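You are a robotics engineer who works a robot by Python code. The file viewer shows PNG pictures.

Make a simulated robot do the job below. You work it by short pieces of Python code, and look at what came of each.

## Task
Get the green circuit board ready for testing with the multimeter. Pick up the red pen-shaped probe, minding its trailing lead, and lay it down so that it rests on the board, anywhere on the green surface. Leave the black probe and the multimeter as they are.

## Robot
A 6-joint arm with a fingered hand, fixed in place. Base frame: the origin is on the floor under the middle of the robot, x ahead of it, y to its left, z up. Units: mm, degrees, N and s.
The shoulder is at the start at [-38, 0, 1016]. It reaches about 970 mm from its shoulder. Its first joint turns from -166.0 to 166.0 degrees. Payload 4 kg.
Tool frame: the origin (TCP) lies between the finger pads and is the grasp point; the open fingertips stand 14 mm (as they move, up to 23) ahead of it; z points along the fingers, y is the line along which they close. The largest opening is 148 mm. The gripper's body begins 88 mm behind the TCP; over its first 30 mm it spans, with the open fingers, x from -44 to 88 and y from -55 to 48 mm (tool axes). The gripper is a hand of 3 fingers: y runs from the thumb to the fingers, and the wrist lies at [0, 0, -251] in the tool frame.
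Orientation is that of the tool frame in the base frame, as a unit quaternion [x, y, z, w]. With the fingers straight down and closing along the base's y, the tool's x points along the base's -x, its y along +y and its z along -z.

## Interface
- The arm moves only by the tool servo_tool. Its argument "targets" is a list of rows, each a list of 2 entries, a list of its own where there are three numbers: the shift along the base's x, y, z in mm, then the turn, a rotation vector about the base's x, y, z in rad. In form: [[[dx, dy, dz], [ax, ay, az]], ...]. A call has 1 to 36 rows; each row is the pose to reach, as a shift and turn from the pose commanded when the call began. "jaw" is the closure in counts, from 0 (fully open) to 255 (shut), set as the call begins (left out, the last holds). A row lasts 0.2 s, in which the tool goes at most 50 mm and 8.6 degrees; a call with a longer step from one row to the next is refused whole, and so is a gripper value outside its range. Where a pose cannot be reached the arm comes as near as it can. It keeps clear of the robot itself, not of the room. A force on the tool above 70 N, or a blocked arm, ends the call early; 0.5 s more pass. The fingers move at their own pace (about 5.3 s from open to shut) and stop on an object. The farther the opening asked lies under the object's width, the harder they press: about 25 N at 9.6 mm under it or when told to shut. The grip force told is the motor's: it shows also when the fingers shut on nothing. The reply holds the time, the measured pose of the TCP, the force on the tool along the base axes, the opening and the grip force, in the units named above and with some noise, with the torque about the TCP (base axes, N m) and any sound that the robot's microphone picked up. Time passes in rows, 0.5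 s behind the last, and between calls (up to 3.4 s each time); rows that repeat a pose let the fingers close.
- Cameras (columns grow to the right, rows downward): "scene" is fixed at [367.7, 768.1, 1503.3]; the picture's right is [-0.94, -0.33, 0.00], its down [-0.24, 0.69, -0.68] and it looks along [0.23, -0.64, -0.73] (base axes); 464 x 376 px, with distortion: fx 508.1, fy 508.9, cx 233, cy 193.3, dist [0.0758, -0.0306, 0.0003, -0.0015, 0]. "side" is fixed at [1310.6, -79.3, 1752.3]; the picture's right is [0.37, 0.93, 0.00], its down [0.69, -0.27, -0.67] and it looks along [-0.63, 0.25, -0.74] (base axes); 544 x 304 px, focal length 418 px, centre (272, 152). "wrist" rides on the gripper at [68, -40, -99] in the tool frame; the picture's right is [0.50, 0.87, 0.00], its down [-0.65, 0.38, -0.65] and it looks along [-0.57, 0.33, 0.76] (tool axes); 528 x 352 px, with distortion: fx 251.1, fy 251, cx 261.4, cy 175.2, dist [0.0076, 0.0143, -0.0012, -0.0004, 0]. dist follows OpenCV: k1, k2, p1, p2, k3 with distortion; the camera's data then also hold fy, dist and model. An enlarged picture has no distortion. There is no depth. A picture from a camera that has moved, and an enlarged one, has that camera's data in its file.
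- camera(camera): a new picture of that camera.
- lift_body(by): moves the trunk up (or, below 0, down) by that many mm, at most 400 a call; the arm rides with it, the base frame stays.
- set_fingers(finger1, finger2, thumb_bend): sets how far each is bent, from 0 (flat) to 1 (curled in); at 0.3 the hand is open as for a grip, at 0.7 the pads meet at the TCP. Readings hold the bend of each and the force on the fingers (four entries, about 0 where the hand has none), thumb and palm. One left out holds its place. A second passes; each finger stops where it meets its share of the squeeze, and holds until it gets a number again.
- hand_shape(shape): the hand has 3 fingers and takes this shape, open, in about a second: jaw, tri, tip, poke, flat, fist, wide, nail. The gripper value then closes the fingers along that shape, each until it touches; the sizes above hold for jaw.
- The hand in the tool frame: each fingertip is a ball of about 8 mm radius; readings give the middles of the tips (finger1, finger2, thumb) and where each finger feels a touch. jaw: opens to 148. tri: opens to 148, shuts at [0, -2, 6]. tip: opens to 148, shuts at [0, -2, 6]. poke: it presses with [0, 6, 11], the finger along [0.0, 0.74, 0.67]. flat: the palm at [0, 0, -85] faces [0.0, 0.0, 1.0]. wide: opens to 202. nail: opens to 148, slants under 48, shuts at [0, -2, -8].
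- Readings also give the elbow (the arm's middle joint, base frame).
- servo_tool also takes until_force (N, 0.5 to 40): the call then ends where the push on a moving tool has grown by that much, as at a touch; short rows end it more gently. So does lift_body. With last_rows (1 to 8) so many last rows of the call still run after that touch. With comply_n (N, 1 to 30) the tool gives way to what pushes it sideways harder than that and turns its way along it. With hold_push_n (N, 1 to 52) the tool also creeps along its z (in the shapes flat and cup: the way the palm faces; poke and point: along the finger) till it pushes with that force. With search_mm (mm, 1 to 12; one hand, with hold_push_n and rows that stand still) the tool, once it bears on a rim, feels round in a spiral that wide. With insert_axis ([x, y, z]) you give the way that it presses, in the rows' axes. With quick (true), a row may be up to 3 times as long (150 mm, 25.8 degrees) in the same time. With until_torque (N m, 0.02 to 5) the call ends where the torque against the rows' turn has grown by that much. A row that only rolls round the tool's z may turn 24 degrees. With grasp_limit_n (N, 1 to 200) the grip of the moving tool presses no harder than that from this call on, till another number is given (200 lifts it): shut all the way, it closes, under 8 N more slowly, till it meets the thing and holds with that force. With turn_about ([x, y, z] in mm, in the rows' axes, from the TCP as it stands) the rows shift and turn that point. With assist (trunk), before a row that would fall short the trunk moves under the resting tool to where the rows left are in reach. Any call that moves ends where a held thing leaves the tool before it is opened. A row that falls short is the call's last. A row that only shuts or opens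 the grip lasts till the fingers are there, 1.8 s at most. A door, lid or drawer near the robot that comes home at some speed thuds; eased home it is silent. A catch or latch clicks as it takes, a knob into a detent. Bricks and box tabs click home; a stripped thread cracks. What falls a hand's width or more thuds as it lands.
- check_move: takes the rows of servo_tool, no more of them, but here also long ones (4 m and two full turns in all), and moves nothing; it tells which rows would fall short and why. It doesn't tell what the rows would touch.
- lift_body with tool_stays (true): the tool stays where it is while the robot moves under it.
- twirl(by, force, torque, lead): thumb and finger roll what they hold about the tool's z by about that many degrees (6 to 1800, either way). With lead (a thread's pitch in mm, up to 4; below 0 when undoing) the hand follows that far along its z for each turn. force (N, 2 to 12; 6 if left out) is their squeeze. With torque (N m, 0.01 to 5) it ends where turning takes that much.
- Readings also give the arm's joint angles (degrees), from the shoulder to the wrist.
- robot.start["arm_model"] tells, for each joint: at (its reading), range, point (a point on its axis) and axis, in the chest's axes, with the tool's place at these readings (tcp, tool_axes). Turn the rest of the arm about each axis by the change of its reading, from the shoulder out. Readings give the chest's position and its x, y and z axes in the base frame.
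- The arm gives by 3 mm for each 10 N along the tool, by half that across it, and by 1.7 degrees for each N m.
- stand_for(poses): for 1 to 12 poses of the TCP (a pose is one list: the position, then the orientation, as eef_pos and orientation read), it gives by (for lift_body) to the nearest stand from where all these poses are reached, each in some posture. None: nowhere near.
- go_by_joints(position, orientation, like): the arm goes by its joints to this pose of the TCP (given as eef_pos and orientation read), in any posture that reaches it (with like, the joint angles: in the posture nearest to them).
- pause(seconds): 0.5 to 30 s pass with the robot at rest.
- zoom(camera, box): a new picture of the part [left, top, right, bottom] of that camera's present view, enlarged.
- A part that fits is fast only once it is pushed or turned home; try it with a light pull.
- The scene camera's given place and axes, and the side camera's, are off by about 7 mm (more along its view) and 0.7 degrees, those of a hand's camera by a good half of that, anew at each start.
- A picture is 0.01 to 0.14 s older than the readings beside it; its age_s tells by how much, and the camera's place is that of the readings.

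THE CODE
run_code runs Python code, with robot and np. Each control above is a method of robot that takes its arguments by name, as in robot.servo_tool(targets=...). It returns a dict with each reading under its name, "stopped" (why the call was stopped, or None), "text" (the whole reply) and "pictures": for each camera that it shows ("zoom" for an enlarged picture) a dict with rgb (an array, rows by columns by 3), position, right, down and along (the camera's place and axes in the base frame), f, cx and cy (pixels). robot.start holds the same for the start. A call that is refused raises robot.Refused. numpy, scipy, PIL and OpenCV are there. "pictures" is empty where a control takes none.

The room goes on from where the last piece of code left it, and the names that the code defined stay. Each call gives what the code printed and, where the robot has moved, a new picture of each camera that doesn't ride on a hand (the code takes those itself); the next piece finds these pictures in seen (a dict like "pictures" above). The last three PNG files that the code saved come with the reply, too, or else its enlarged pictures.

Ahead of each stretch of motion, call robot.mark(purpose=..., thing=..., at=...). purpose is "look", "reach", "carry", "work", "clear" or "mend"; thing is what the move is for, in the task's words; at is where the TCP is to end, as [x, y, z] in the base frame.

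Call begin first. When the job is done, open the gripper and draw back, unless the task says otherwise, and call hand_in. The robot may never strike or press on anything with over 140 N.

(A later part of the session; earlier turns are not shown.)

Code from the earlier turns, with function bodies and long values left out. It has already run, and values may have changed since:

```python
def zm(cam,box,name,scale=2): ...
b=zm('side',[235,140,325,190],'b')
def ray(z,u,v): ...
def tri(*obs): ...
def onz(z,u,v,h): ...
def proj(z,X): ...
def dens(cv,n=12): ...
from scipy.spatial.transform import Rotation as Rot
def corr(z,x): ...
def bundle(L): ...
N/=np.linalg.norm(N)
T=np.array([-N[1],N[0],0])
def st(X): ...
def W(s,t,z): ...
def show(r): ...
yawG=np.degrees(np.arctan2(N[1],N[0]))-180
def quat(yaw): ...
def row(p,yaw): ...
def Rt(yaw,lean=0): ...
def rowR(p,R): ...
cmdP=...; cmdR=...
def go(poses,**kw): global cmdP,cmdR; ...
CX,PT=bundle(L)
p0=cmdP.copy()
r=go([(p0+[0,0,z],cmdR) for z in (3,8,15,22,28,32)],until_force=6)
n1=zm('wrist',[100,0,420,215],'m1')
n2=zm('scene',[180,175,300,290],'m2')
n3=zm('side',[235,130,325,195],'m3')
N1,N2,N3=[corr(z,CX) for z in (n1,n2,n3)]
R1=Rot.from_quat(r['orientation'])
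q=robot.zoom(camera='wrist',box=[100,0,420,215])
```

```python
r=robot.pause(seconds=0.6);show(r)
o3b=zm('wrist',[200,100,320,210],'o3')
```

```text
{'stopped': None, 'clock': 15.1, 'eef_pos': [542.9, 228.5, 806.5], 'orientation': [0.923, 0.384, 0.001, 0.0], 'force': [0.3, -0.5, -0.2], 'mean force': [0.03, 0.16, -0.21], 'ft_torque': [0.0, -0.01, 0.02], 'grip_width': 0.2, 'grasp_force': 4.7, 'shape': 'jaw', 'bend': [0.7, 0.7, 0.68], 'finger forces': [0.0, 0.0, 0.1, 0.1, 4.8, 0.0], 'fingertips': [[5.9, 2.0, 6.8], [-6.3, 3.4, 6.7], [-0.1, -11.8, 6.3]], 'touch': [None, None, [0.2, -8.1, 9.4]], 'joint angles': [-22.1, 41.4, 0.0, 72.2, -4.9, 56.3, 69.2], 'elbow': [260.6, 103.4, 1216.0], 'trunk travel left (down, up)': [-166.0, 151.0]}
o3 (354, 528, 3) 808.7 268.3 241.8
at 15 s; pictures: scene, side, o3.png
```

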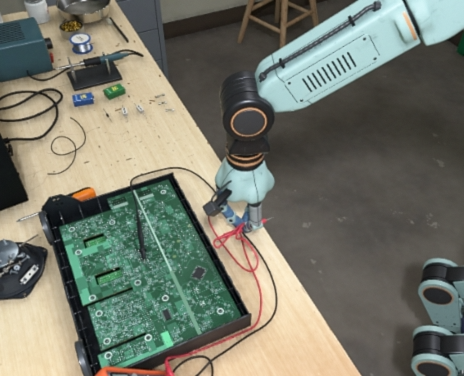

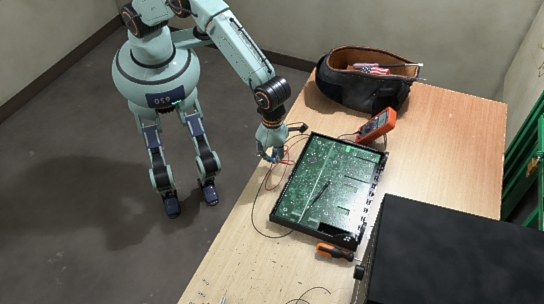

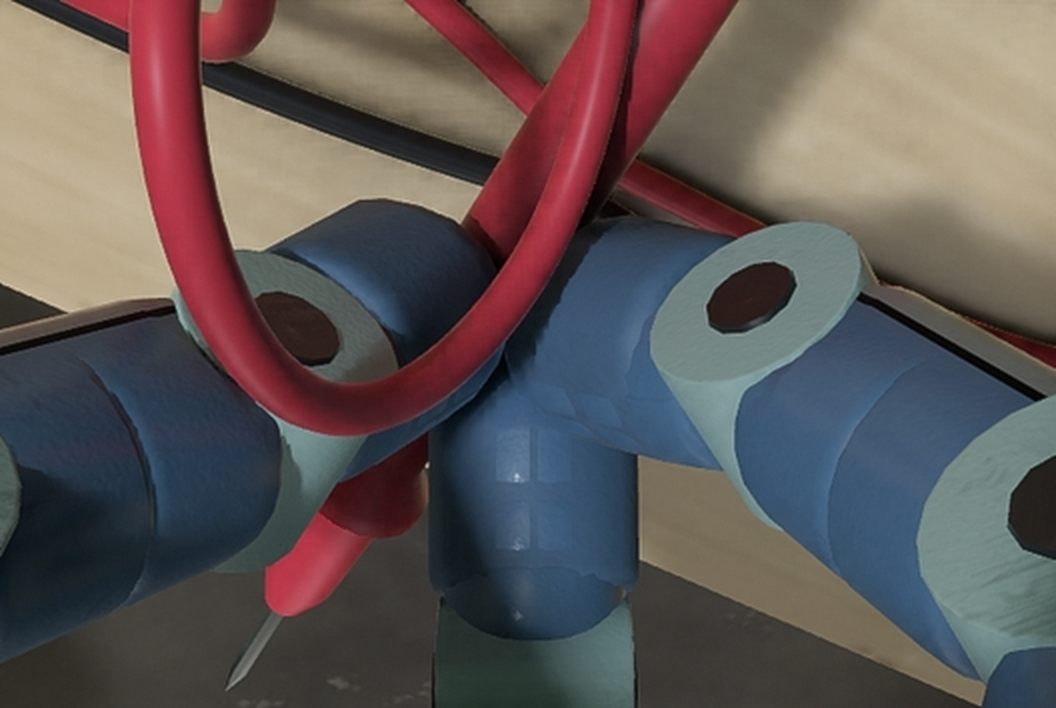

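```python
B_=corr(b,CX)
print('chip',[st(onz(B_,u,v,788)).tolist() for u,v in [(872,232),(968,208),(997,261),(897,287)]])
p0=cmdP.copy();p3=W(188,46,817)
c1=p0+[0,0,62];c2=p3+[0,0,52]
n=22;poses=[]
sm=lambda u:(lambda x:3*x*x-2*x**3)(min(1,max(0,u)))
for k in range(1,n+1):
    u=k/n;s=0.45*u+0.55*sm(u)
    p=(1-s)**3*p0+3*(1-s)**2*s*c1+3*(1-s)*s*s*c2+s**3*p3
    poses.append((p,Rt(yawG+72*sm((u-0.1)/0.75),9*sm((u-0.3)/0.5))))
ck=robot.check_move(targets=[rowR(*q) for q in poses]+[rowR(W(188,46,803),Rt(yawG+72,9))]);print(ck['text'])
if ck['text'].startswith('every row'):
    robot.mark(purpose='carry',thing='red probe',at=W(188,46,806).round(1).tolist())
    r=go(poses)
    n1=zm('wrist',[0,0,528,352],'m1');n2=zm('scene',[100,190,290,345],'m2');n3=zm('side',[250,115,390,205],'m3')
```

```text
chip [[137.0, 45.7, 788.0], [156.8, 62.6, 788.0], [169.3, 48.5, 788.0], [148.9, 30.7, 788.0]]
every row is in reach
fingertips at the last pose, as now bent (base frame): [[610.0, 373.0, 796.0], [616.0, 363.0, 797.0], [600.0, 362.0, 795.0]]
{'stopped': None, 'clock': 19.9, 'eef_pos': [609.4, 367.4, 817.4], 'orientation': [0.52, 0.851, 0.066, 0.041], 'force': [0.2, 0.6, -0.1], 'ft_torque': [-0.01, 0.0, 0.02], 'grip_width': 0.2, 'grasp_force': 5.5, 'shape': 'jaw', 'bend': [0.7, 0.7, 0.68], 'finger forces': [0.0, 0.0, 0.1, 0.0, 4.7, 0.0], 'fingertips': [[5.9, 2.0, 6.8], [-6.3, 3.4, 6.7], [-0.1, -11.8, 6.3]], 'touch': [None, None, [-0.6, -8.0, 10.6]], 'joint angles': [-30.5, 58.7, 0.0, 37.1, -6.6, 65.9, 4.8], 'elbow': [279.7, 170.6, 1121.0], "joints allow a turn about the tool's z of": [160.0, -170.0], 'trunk travel left (down, up)': [-166.0, 151.0]}
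st [188.9, 46.0, 817.4]
m1 (354, 528, 3) 254.3 261.2 175.8
m2 (380, 464, 3) 1246.4 324.1 9.6
m3 (304, 544, 3) 1410.6 109.9 125.0
at 20 s; pictures: scene, side, m1.png, m2.png, m3.png
```

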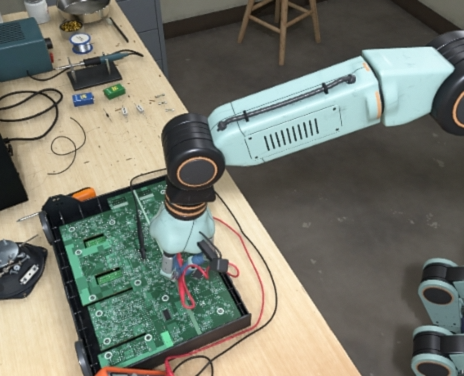

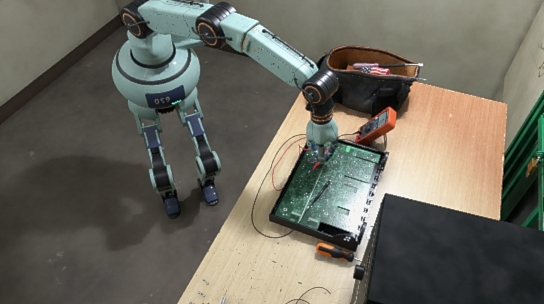

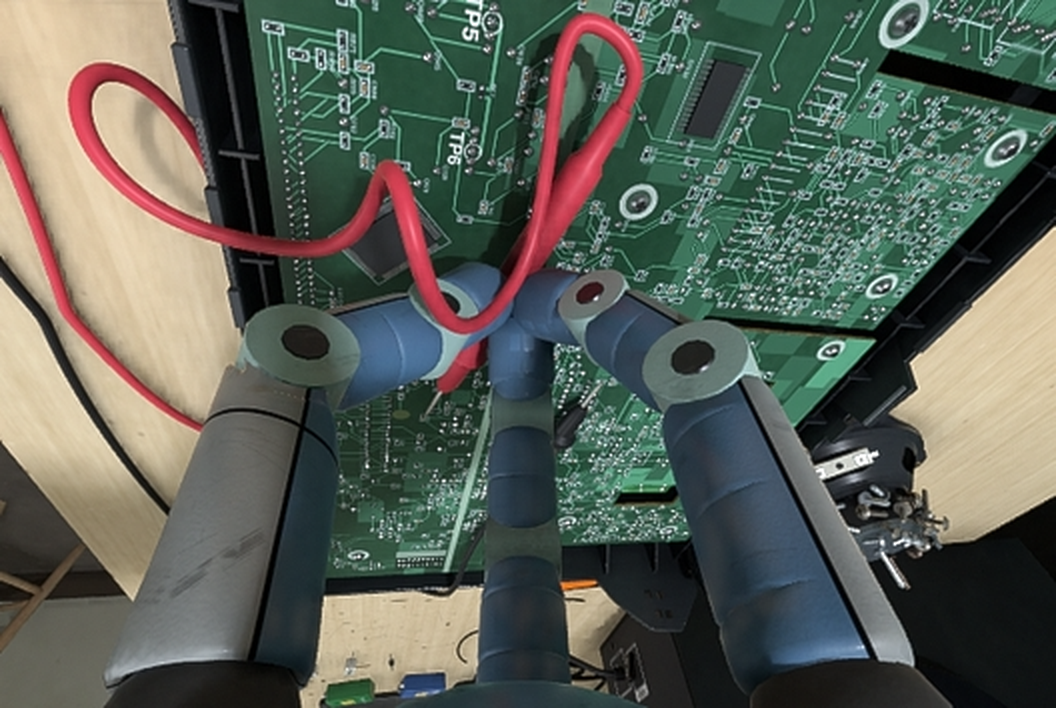

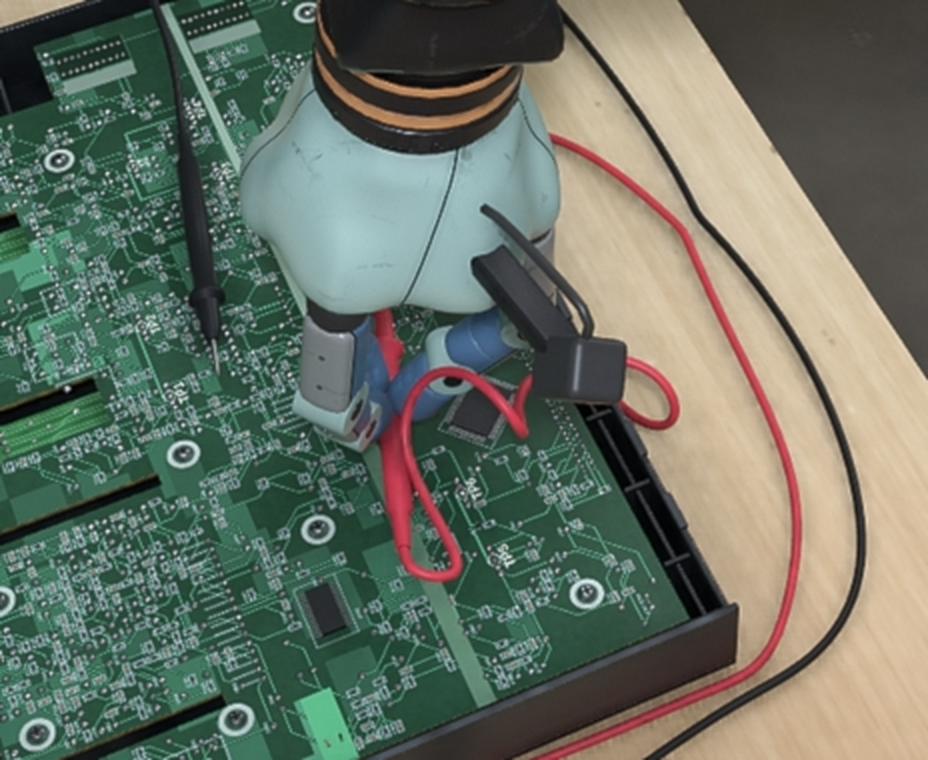

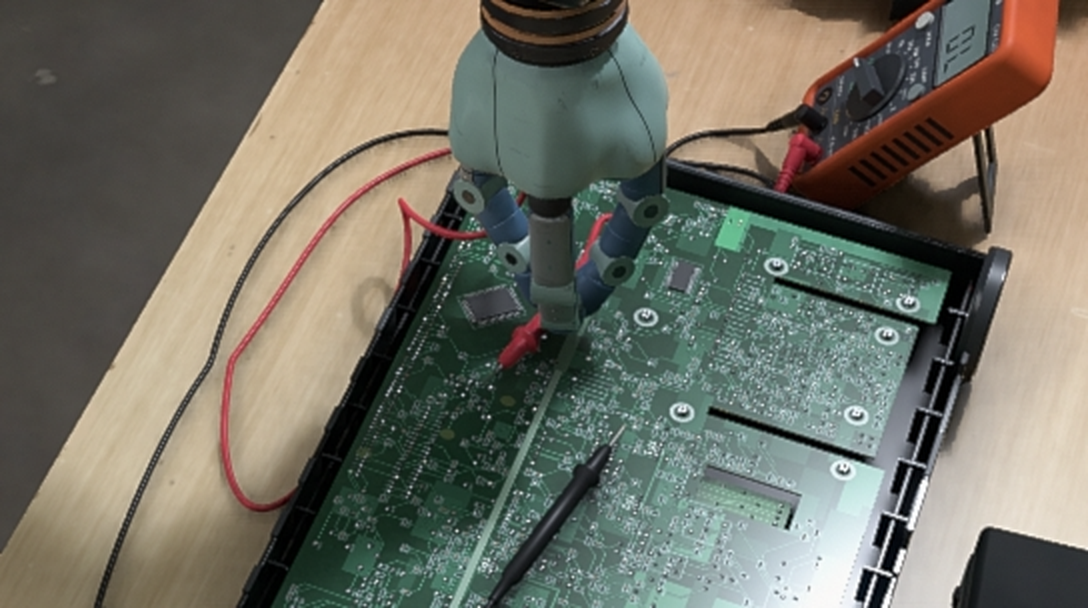

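```python
p0=cmdP.copy()
r=go([(p0+[0,0,-z],cmdR) for z in (2.5,5,7,8.5,9.5,10.4,11.2,12,12.8,13.6,14.4,15.2)],until_force=2)
n1=zm('wrist',[130,0,400,215],'m1');n2=zm('scene',[140,235,250,325],'m2');n3=zm('side',[280,135,360,185],'m3')
```

```text
clock: 22.0
eef_pos: [610.0, 366.4, 807.7]
orientation: [0.52, 0.851, 0.066, 0.041]
force: [0.0, -0.4, -0.1]
ft_torque: [0.01, -0.03, -0.01]
grip_width: 0.2
grasp_force: 4.7
shape: jaw
bend: [0.7, 0.7, 0.68]
finger forces: [0.0, 0.0, 0.0, 0.0, 5.2, 0.0]
fingertips: [[5.9, 2.0, 6.8], [-6.3, 3.4, 6.7], [-0.1, -11.8, 6.3]]
touch: [-, -, [-0.1, -7.9, 10.2]]
joint angles: [-30.4, 59.4, 0.0, 37.5, -6.6, 64.8, 4.8]
elbow: [280.0, 172.9, 1115.0]
joints allow a turn about the tool's z of: [160.0, -170.0]
trunk travel left (down, up): [-166.0, 151.0]
chest position: [-68.7, -0.5, 1022.5]
chest axes: [[0.9817, 0.0, -0.1905], [0.0, 1.0, 0.0001], [0.1905, -0.0001, 0.9817]]
stopped in row 8: the force on the tool changed by as much as was asked; the commanded pose now lies on the row's line, as far along as the tool got
{'stopped': "stopped in row 8: the force on the tool changed by as much as was asked; the commanded pose now lies on the row's line, as far along as the tool got", 'clock': 22.0, 'eef_pos': [610.0, 366.4, 807.7], 'orientation': [0.52, 0.851, 0.066, 0.041], 'force': [0.0, -0.4, -0.1], 'ft_torque': [0.01, -0.03, -0.01], 'grip_width': 0.2, 'grasp_force': 4.7, 'shape': 'jaw', 'bend': [0.7, 0.7, 0.68], 'finger forces': [0.0, 0.0, 0.0, 0.0, 5.2, 0.0], 'fingertips': [[5.9, 2.0, 6.8], [-6.3, 3.4, 6.7], [-0.1, -11.8, 6.3]], 'touch': [None, None, [-0.1, -7.9, 10.2]], 'joint angles': [-30.4, 59.4, 0.0, 37.5, -6.6, 64.8, 4.8], 'elbow': [280.0, 172.9, 1115.0], "joints allow a turn about the tool's z of": [160.0, -170.0], 'trunk travel left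 (down, up)': [-166.0, 151.0], 'stopped in row 8': "the force on the tool changed by as much as was asked; the commanded pose now lies on the row's line, as far along as the tool got"}
st [188.7, 44.8, 807.7]
m1 (354, 528, 3) 416.6 257.9 288.0
m2 (380, 464, 3) 2149.2 391.9 -174.3
m3 (304, 544, 3) 2539.1 -19.8 103.4
at 22 s; pictures: scene, side, m1.png, m2.png, m3.png
```

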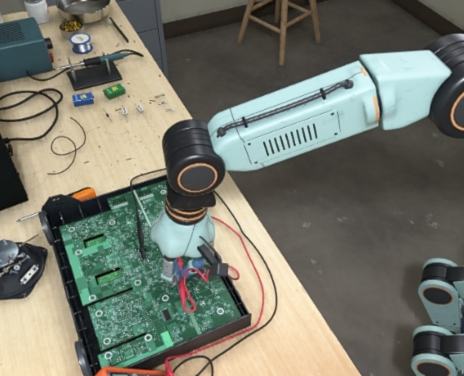

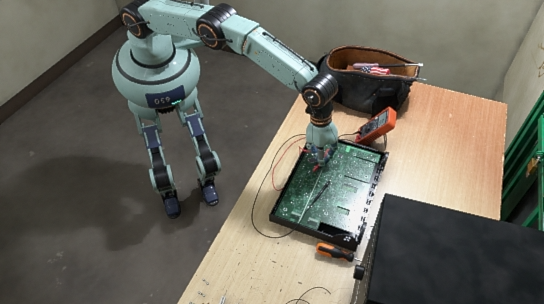

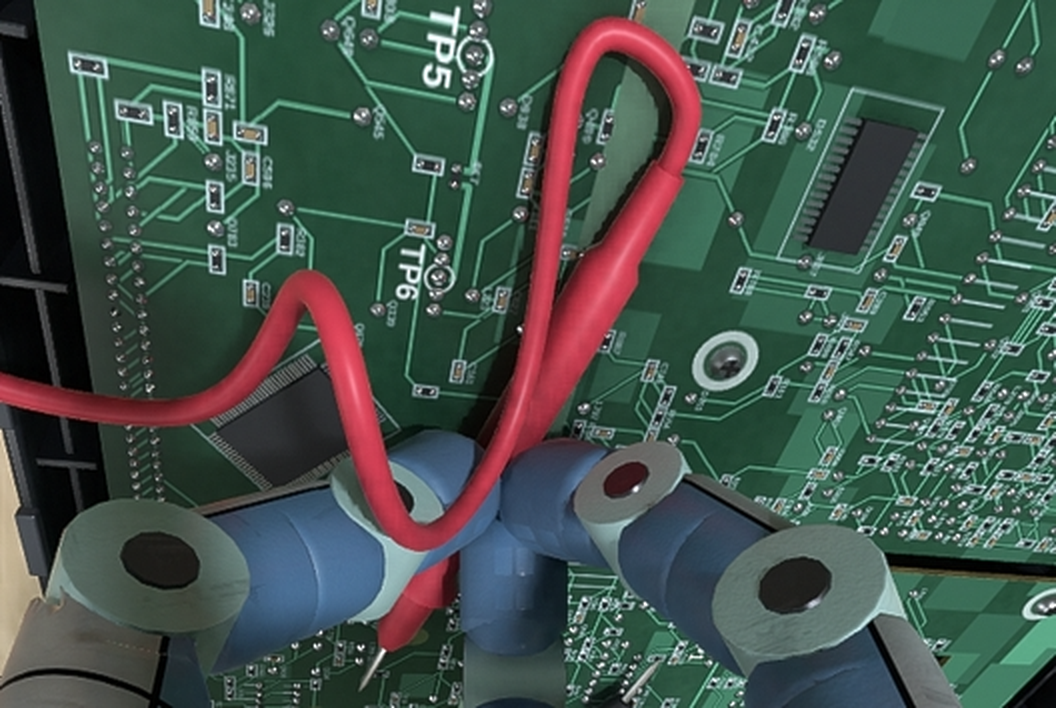

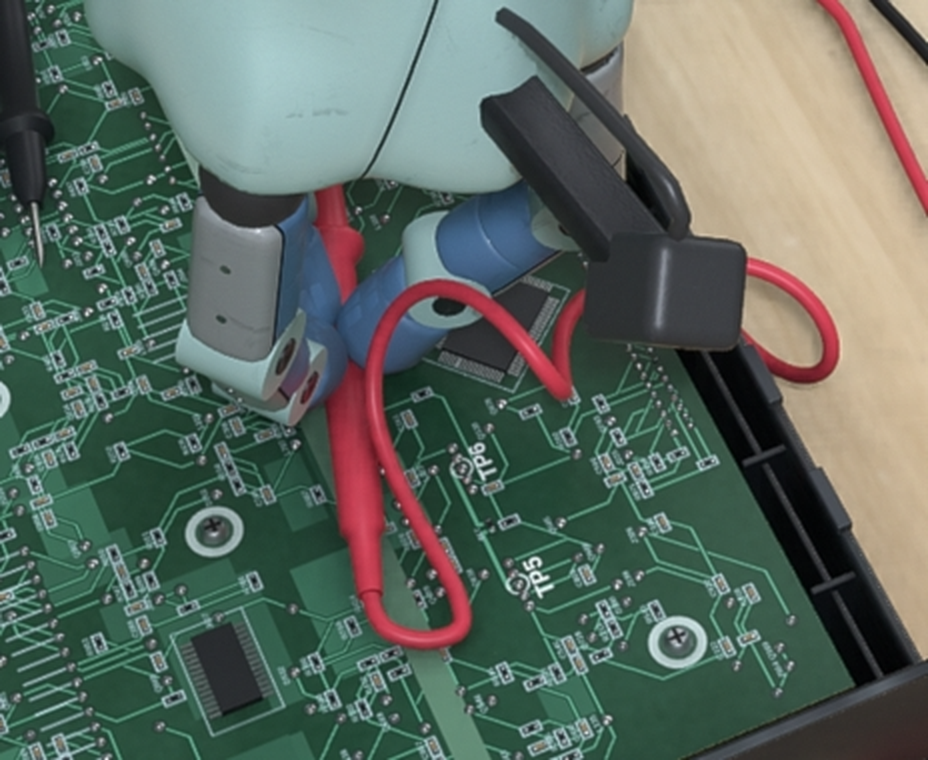

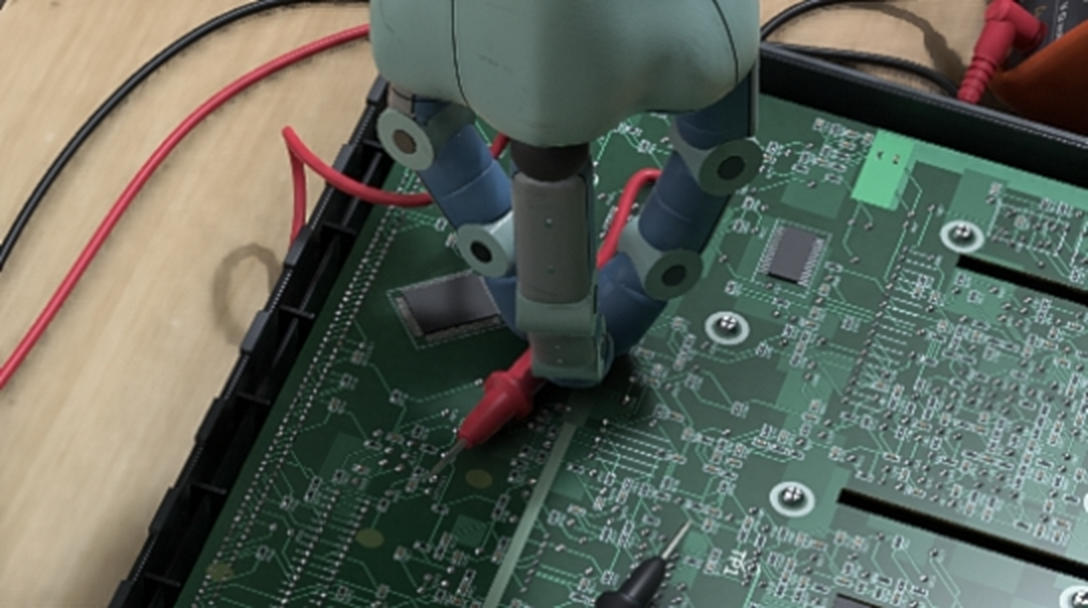

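```python
p0=cmdP.copy()
endP=W(150,40,930)
robot.mark(purpose='clear',thing='red probe',at=endP.round(1).tolist())
r=go([(p0+[0,0,z],cmdR) for z in (0,0,0.3,1,2.5,5,9,14)],jaw=185)
n1=zm('wrist',[130,0,400,215],'m1');n2=zm('scene',[140,235,250,325],'m2');n3=zm('side',[280,135,360,185],'m3')
```

```text
{'stopped': None, 'clock': 24.8, 'eef_pos': [609.8, 366.8, 821.6], 'orientation': [0.52, 0.851, 0.066, 0.042], 'force': [0.5, -0.5, 0.3], 'ft_torque': [-0.01, 0.02, 0.0], 'grip_width': 38.9, 'grasp_force': 0.1, 'shape': 'jaw', 'bend': [0.59, 0.59, 0.59], 'finger forces': [0.0, 0.1, 0.0, 0.0, 0.0, 0.0], 'fingertips': [[25.3, 14.0, 5.5], [-25.4, 13.9, 6.2], [-0.2, -29.2, 5.9]], 'joint angles': [-30.5, 58.6, 0.0, 36.7, -6.6, 66.3, 4.7], 'elbow': [279.1, 169.7, 1119.7], "joints allow a turn about the tool's z of": [160.0, -170.0], 'trunk travel left (down, up)': [-166.0, 151.0]}
st [188.8, 45.3, 821.6]
m1 (354, 528, 3) 416.6 257.9 288.0
m2 (380, 464, 3) 2149.2 391.9 -174.3
m3 (304, 544, 3) 2539.1 -19.8 103.4
at 25 s; pictures: scene, side, m1.png, m2.png, m3.png
```

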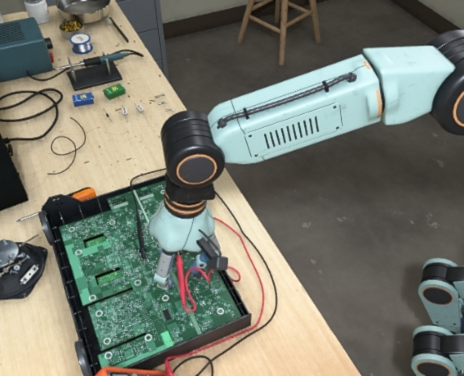

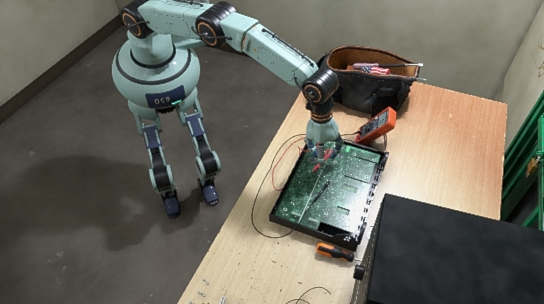

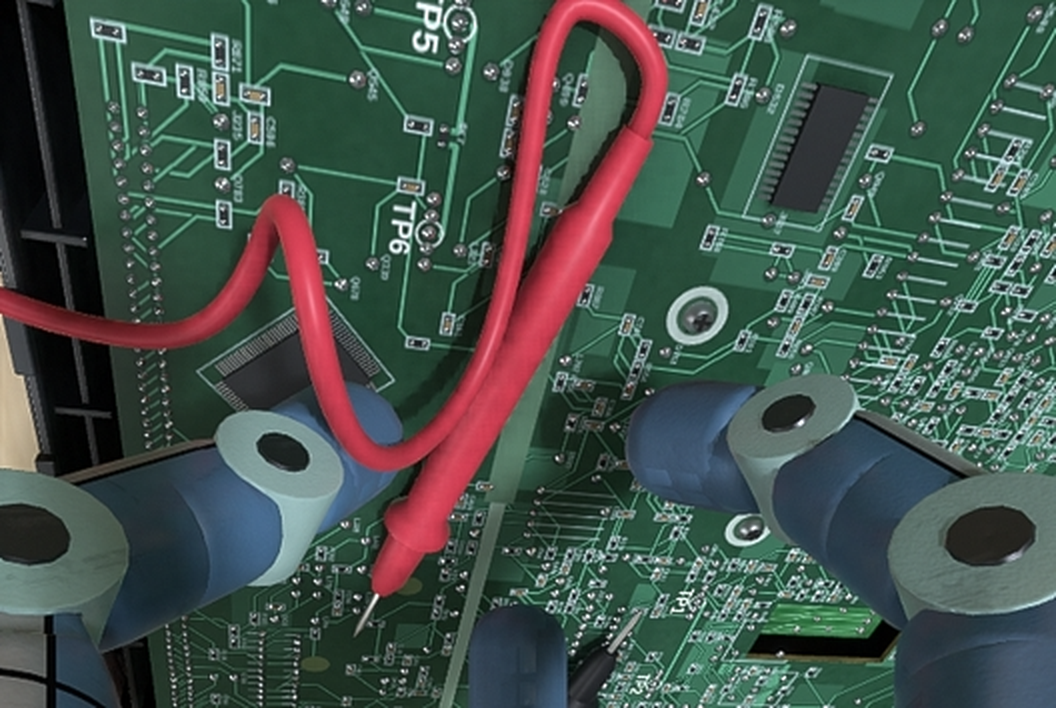

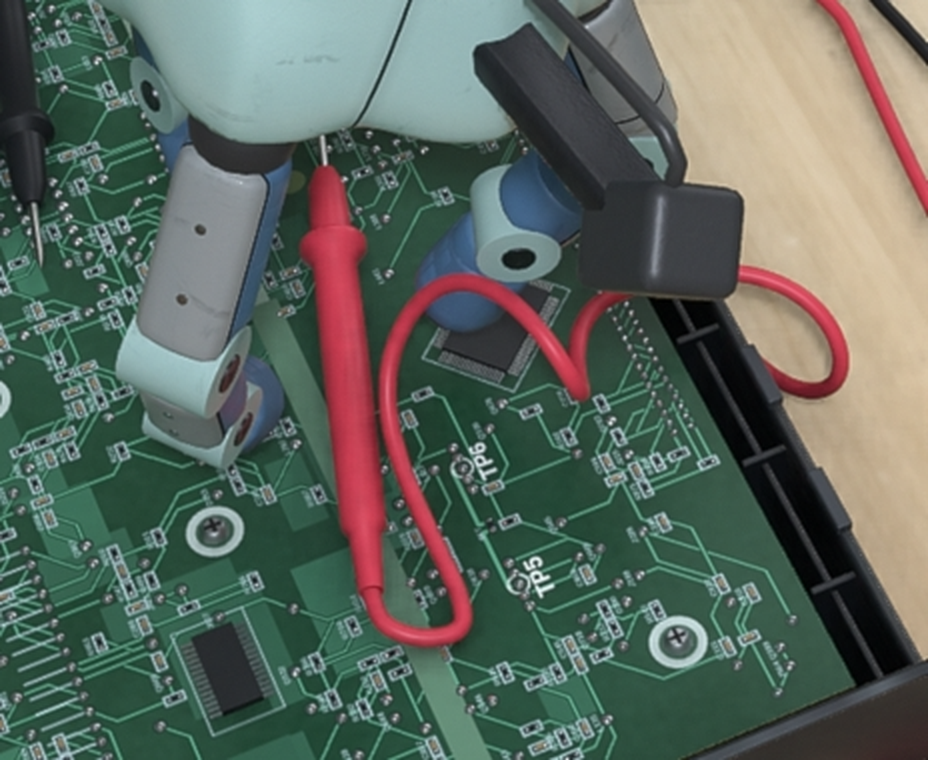

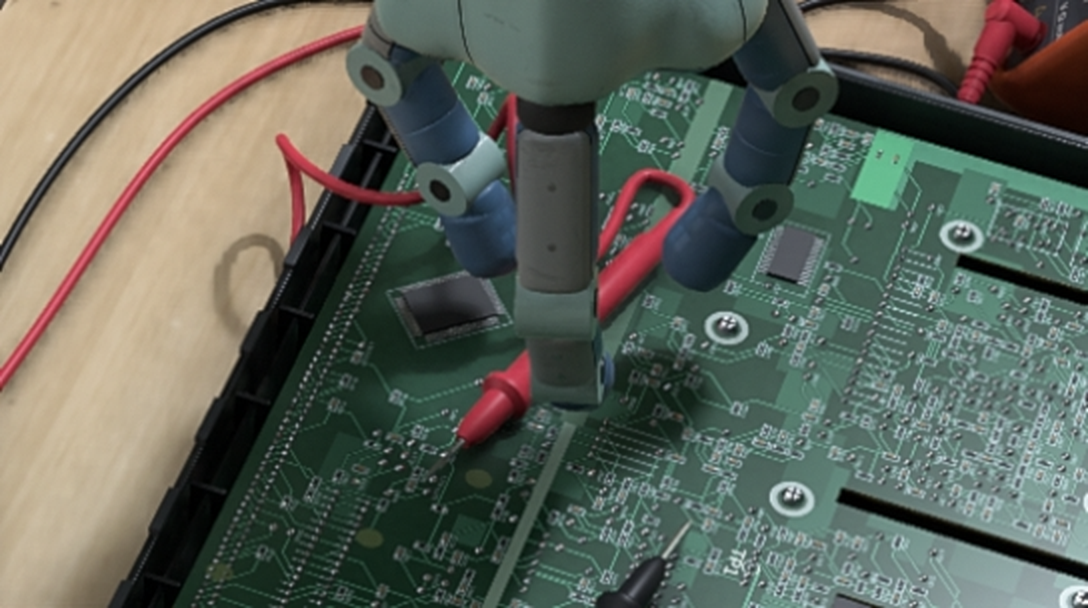

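```python
p0=cmdP.copy();endP=W(100,0,975)
c1=p0+[0,0,65]-12*T;c2=endP+25*N+[0,0,-35]
n=16;poses=[]
for k in range(1,n+1):
    u=k/n;s=0.5*(1-(1-u)**2)+0.5*sm(u)
    poses.append(((1-s)**3*p0+3*(1-s)**2*s*c1+3*(1-s)*s*s*c2+s**3*endP,cmdR))
ck=robot.check_move(targets=[rowR(*q) for q in poses]);print(ck['text'])
if ck['text'].startswith('every row'):
    robot.mark(purpose='clear',thing='red probe',at=endP.round(1).tolist())
    r=go(poses,jaw=0)
    d2=zm('scene',[20,150,290,376],'d2');e2=zm('side',[240,95,440,275],'e2',3);n2=zm('scene',[140,235,250,325],'m2')
```

```text
every row is in reach
fingertips at the last pose, as now bent (base frame): [[580.0, 301.0, 970.0], [603.0, 257.0, 971.0], [554.0, 260.0, 964.0]]
{'stopped': None, 'clock': 28.2, 'eef_pos': [579.8, 272.6, 974.5], 'orientation': [0.52, 0.851, 0.066, 0.042], 'force': [-0.7, -0.3, 0.4], 'ft_torque': [0.01, -0.03, 0.0], 'grip_width': 147.1, 'grasp_force': 0.0, 'shape': 'jaw', 'bend': [0.3, 0.3, 0.31], 'finger forces': [0.0, 0.1, 0.0, 0.0, 0.0, 0.0], 'fingertips': [[70.8, 41.2, 5.7], [-71.5, 40.9, 6.0], [-0.1, -82.2, 6.1]], 'joint angles': [-25.6, 34.3, 0.0, 57.8, -4.8, 69.0, -0.9], 'elbow': [233.4, 105.2, 1257.9], "joints allow a turn about the tool's z of": [170.0, -170.0], 'trunk travel left (down, up)': [-166.0, 151.0]}
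st [100.9, -0.1, 974.5]
d2 (380, 464, 3) 863.3 361.9 73.3
e2 (304, 544, 3) 705.3 157.2 96.3
m2 (380, 464, 3) 2149.2 391.9 -174.3
at 28 s; pictures: scene, side, d2.png, e2.png, m2.png
```

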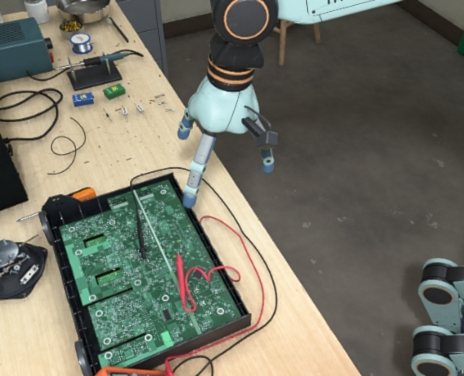

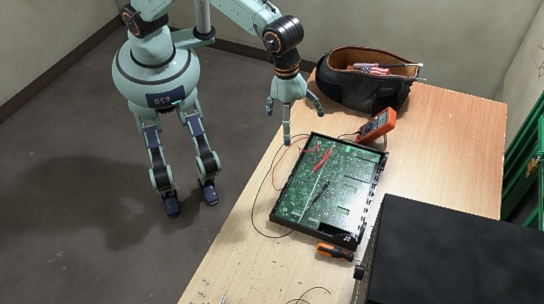

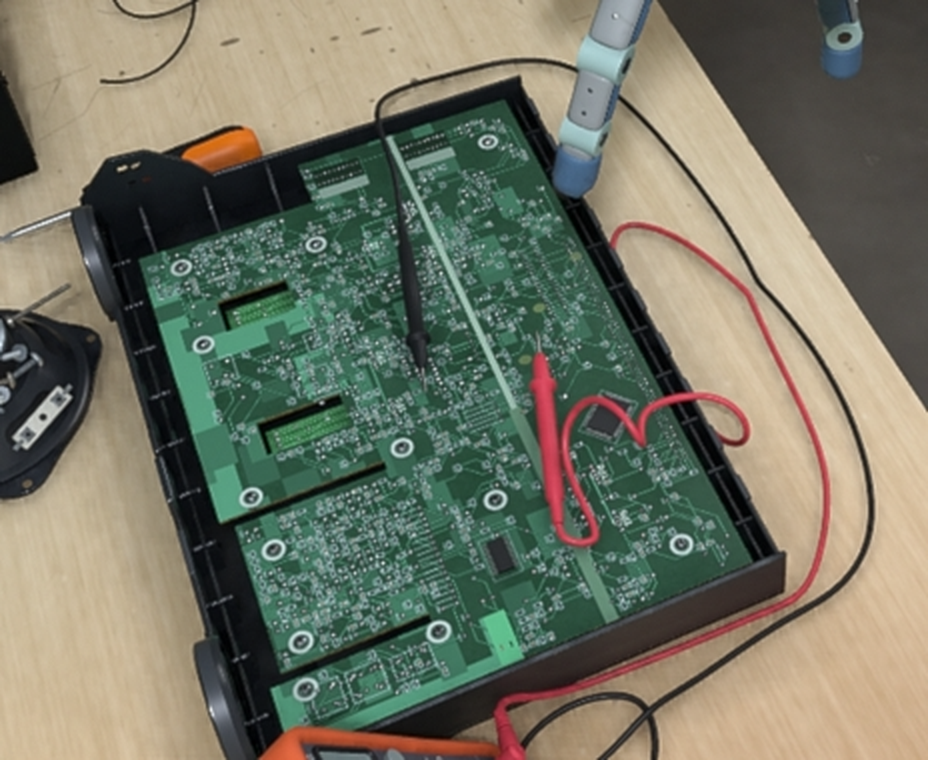

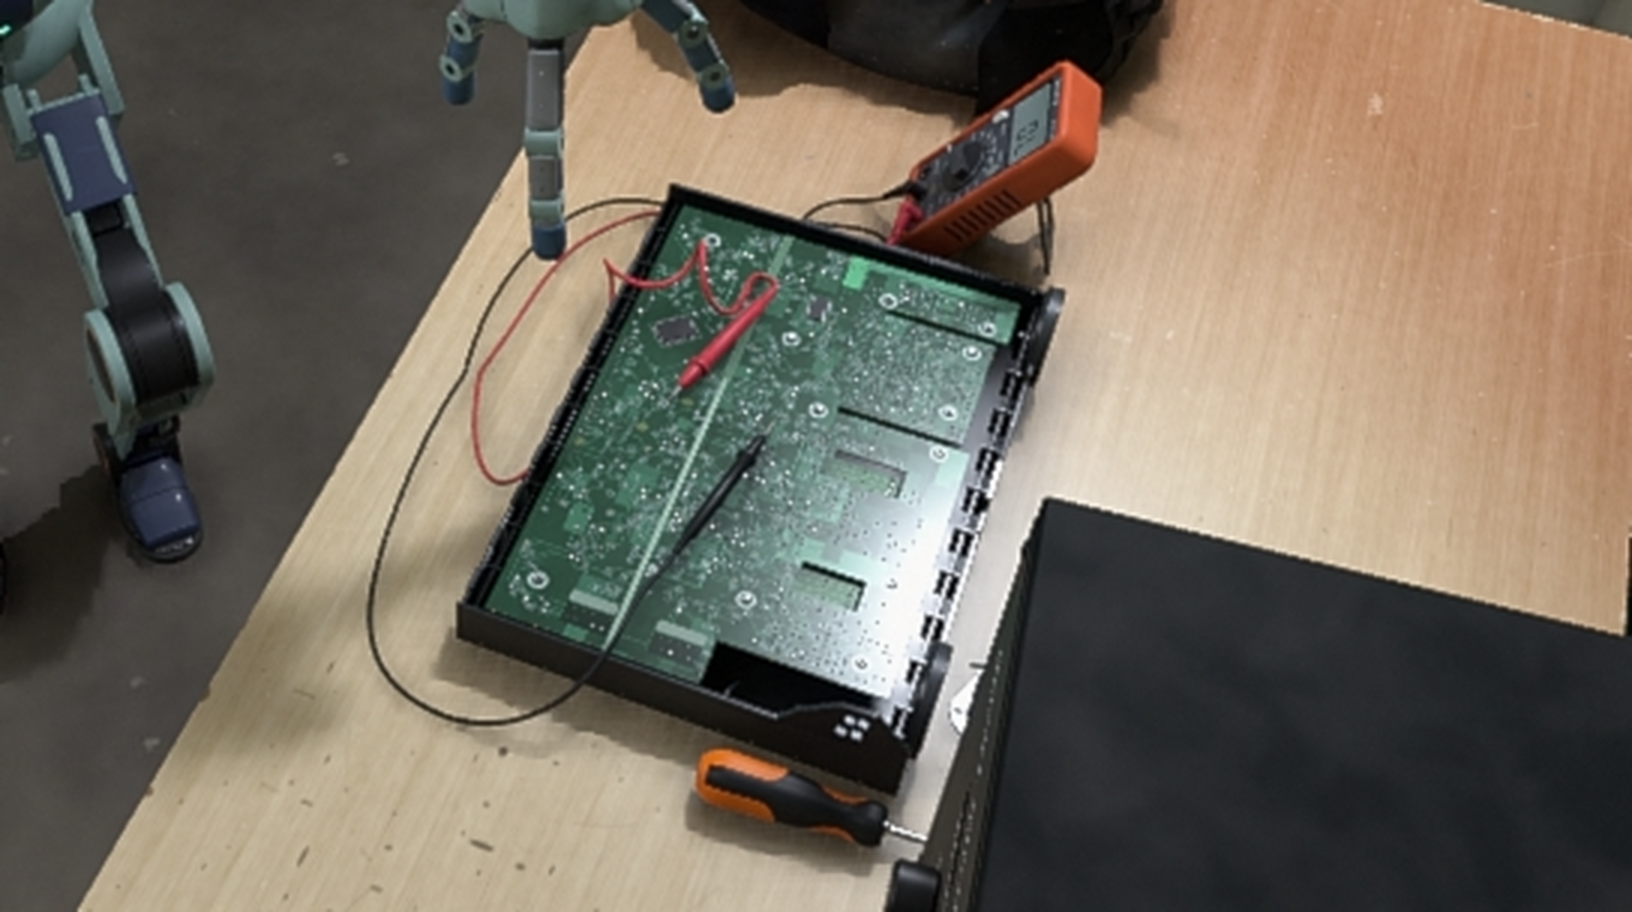

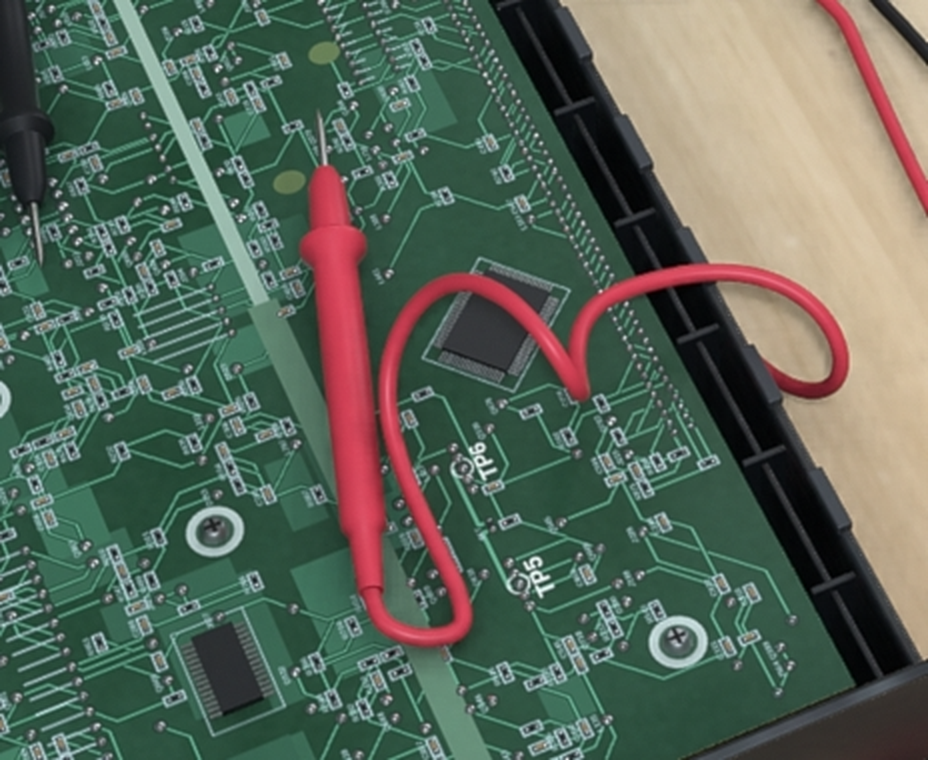

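Request:
hand_in()

```text
Handed in.
```

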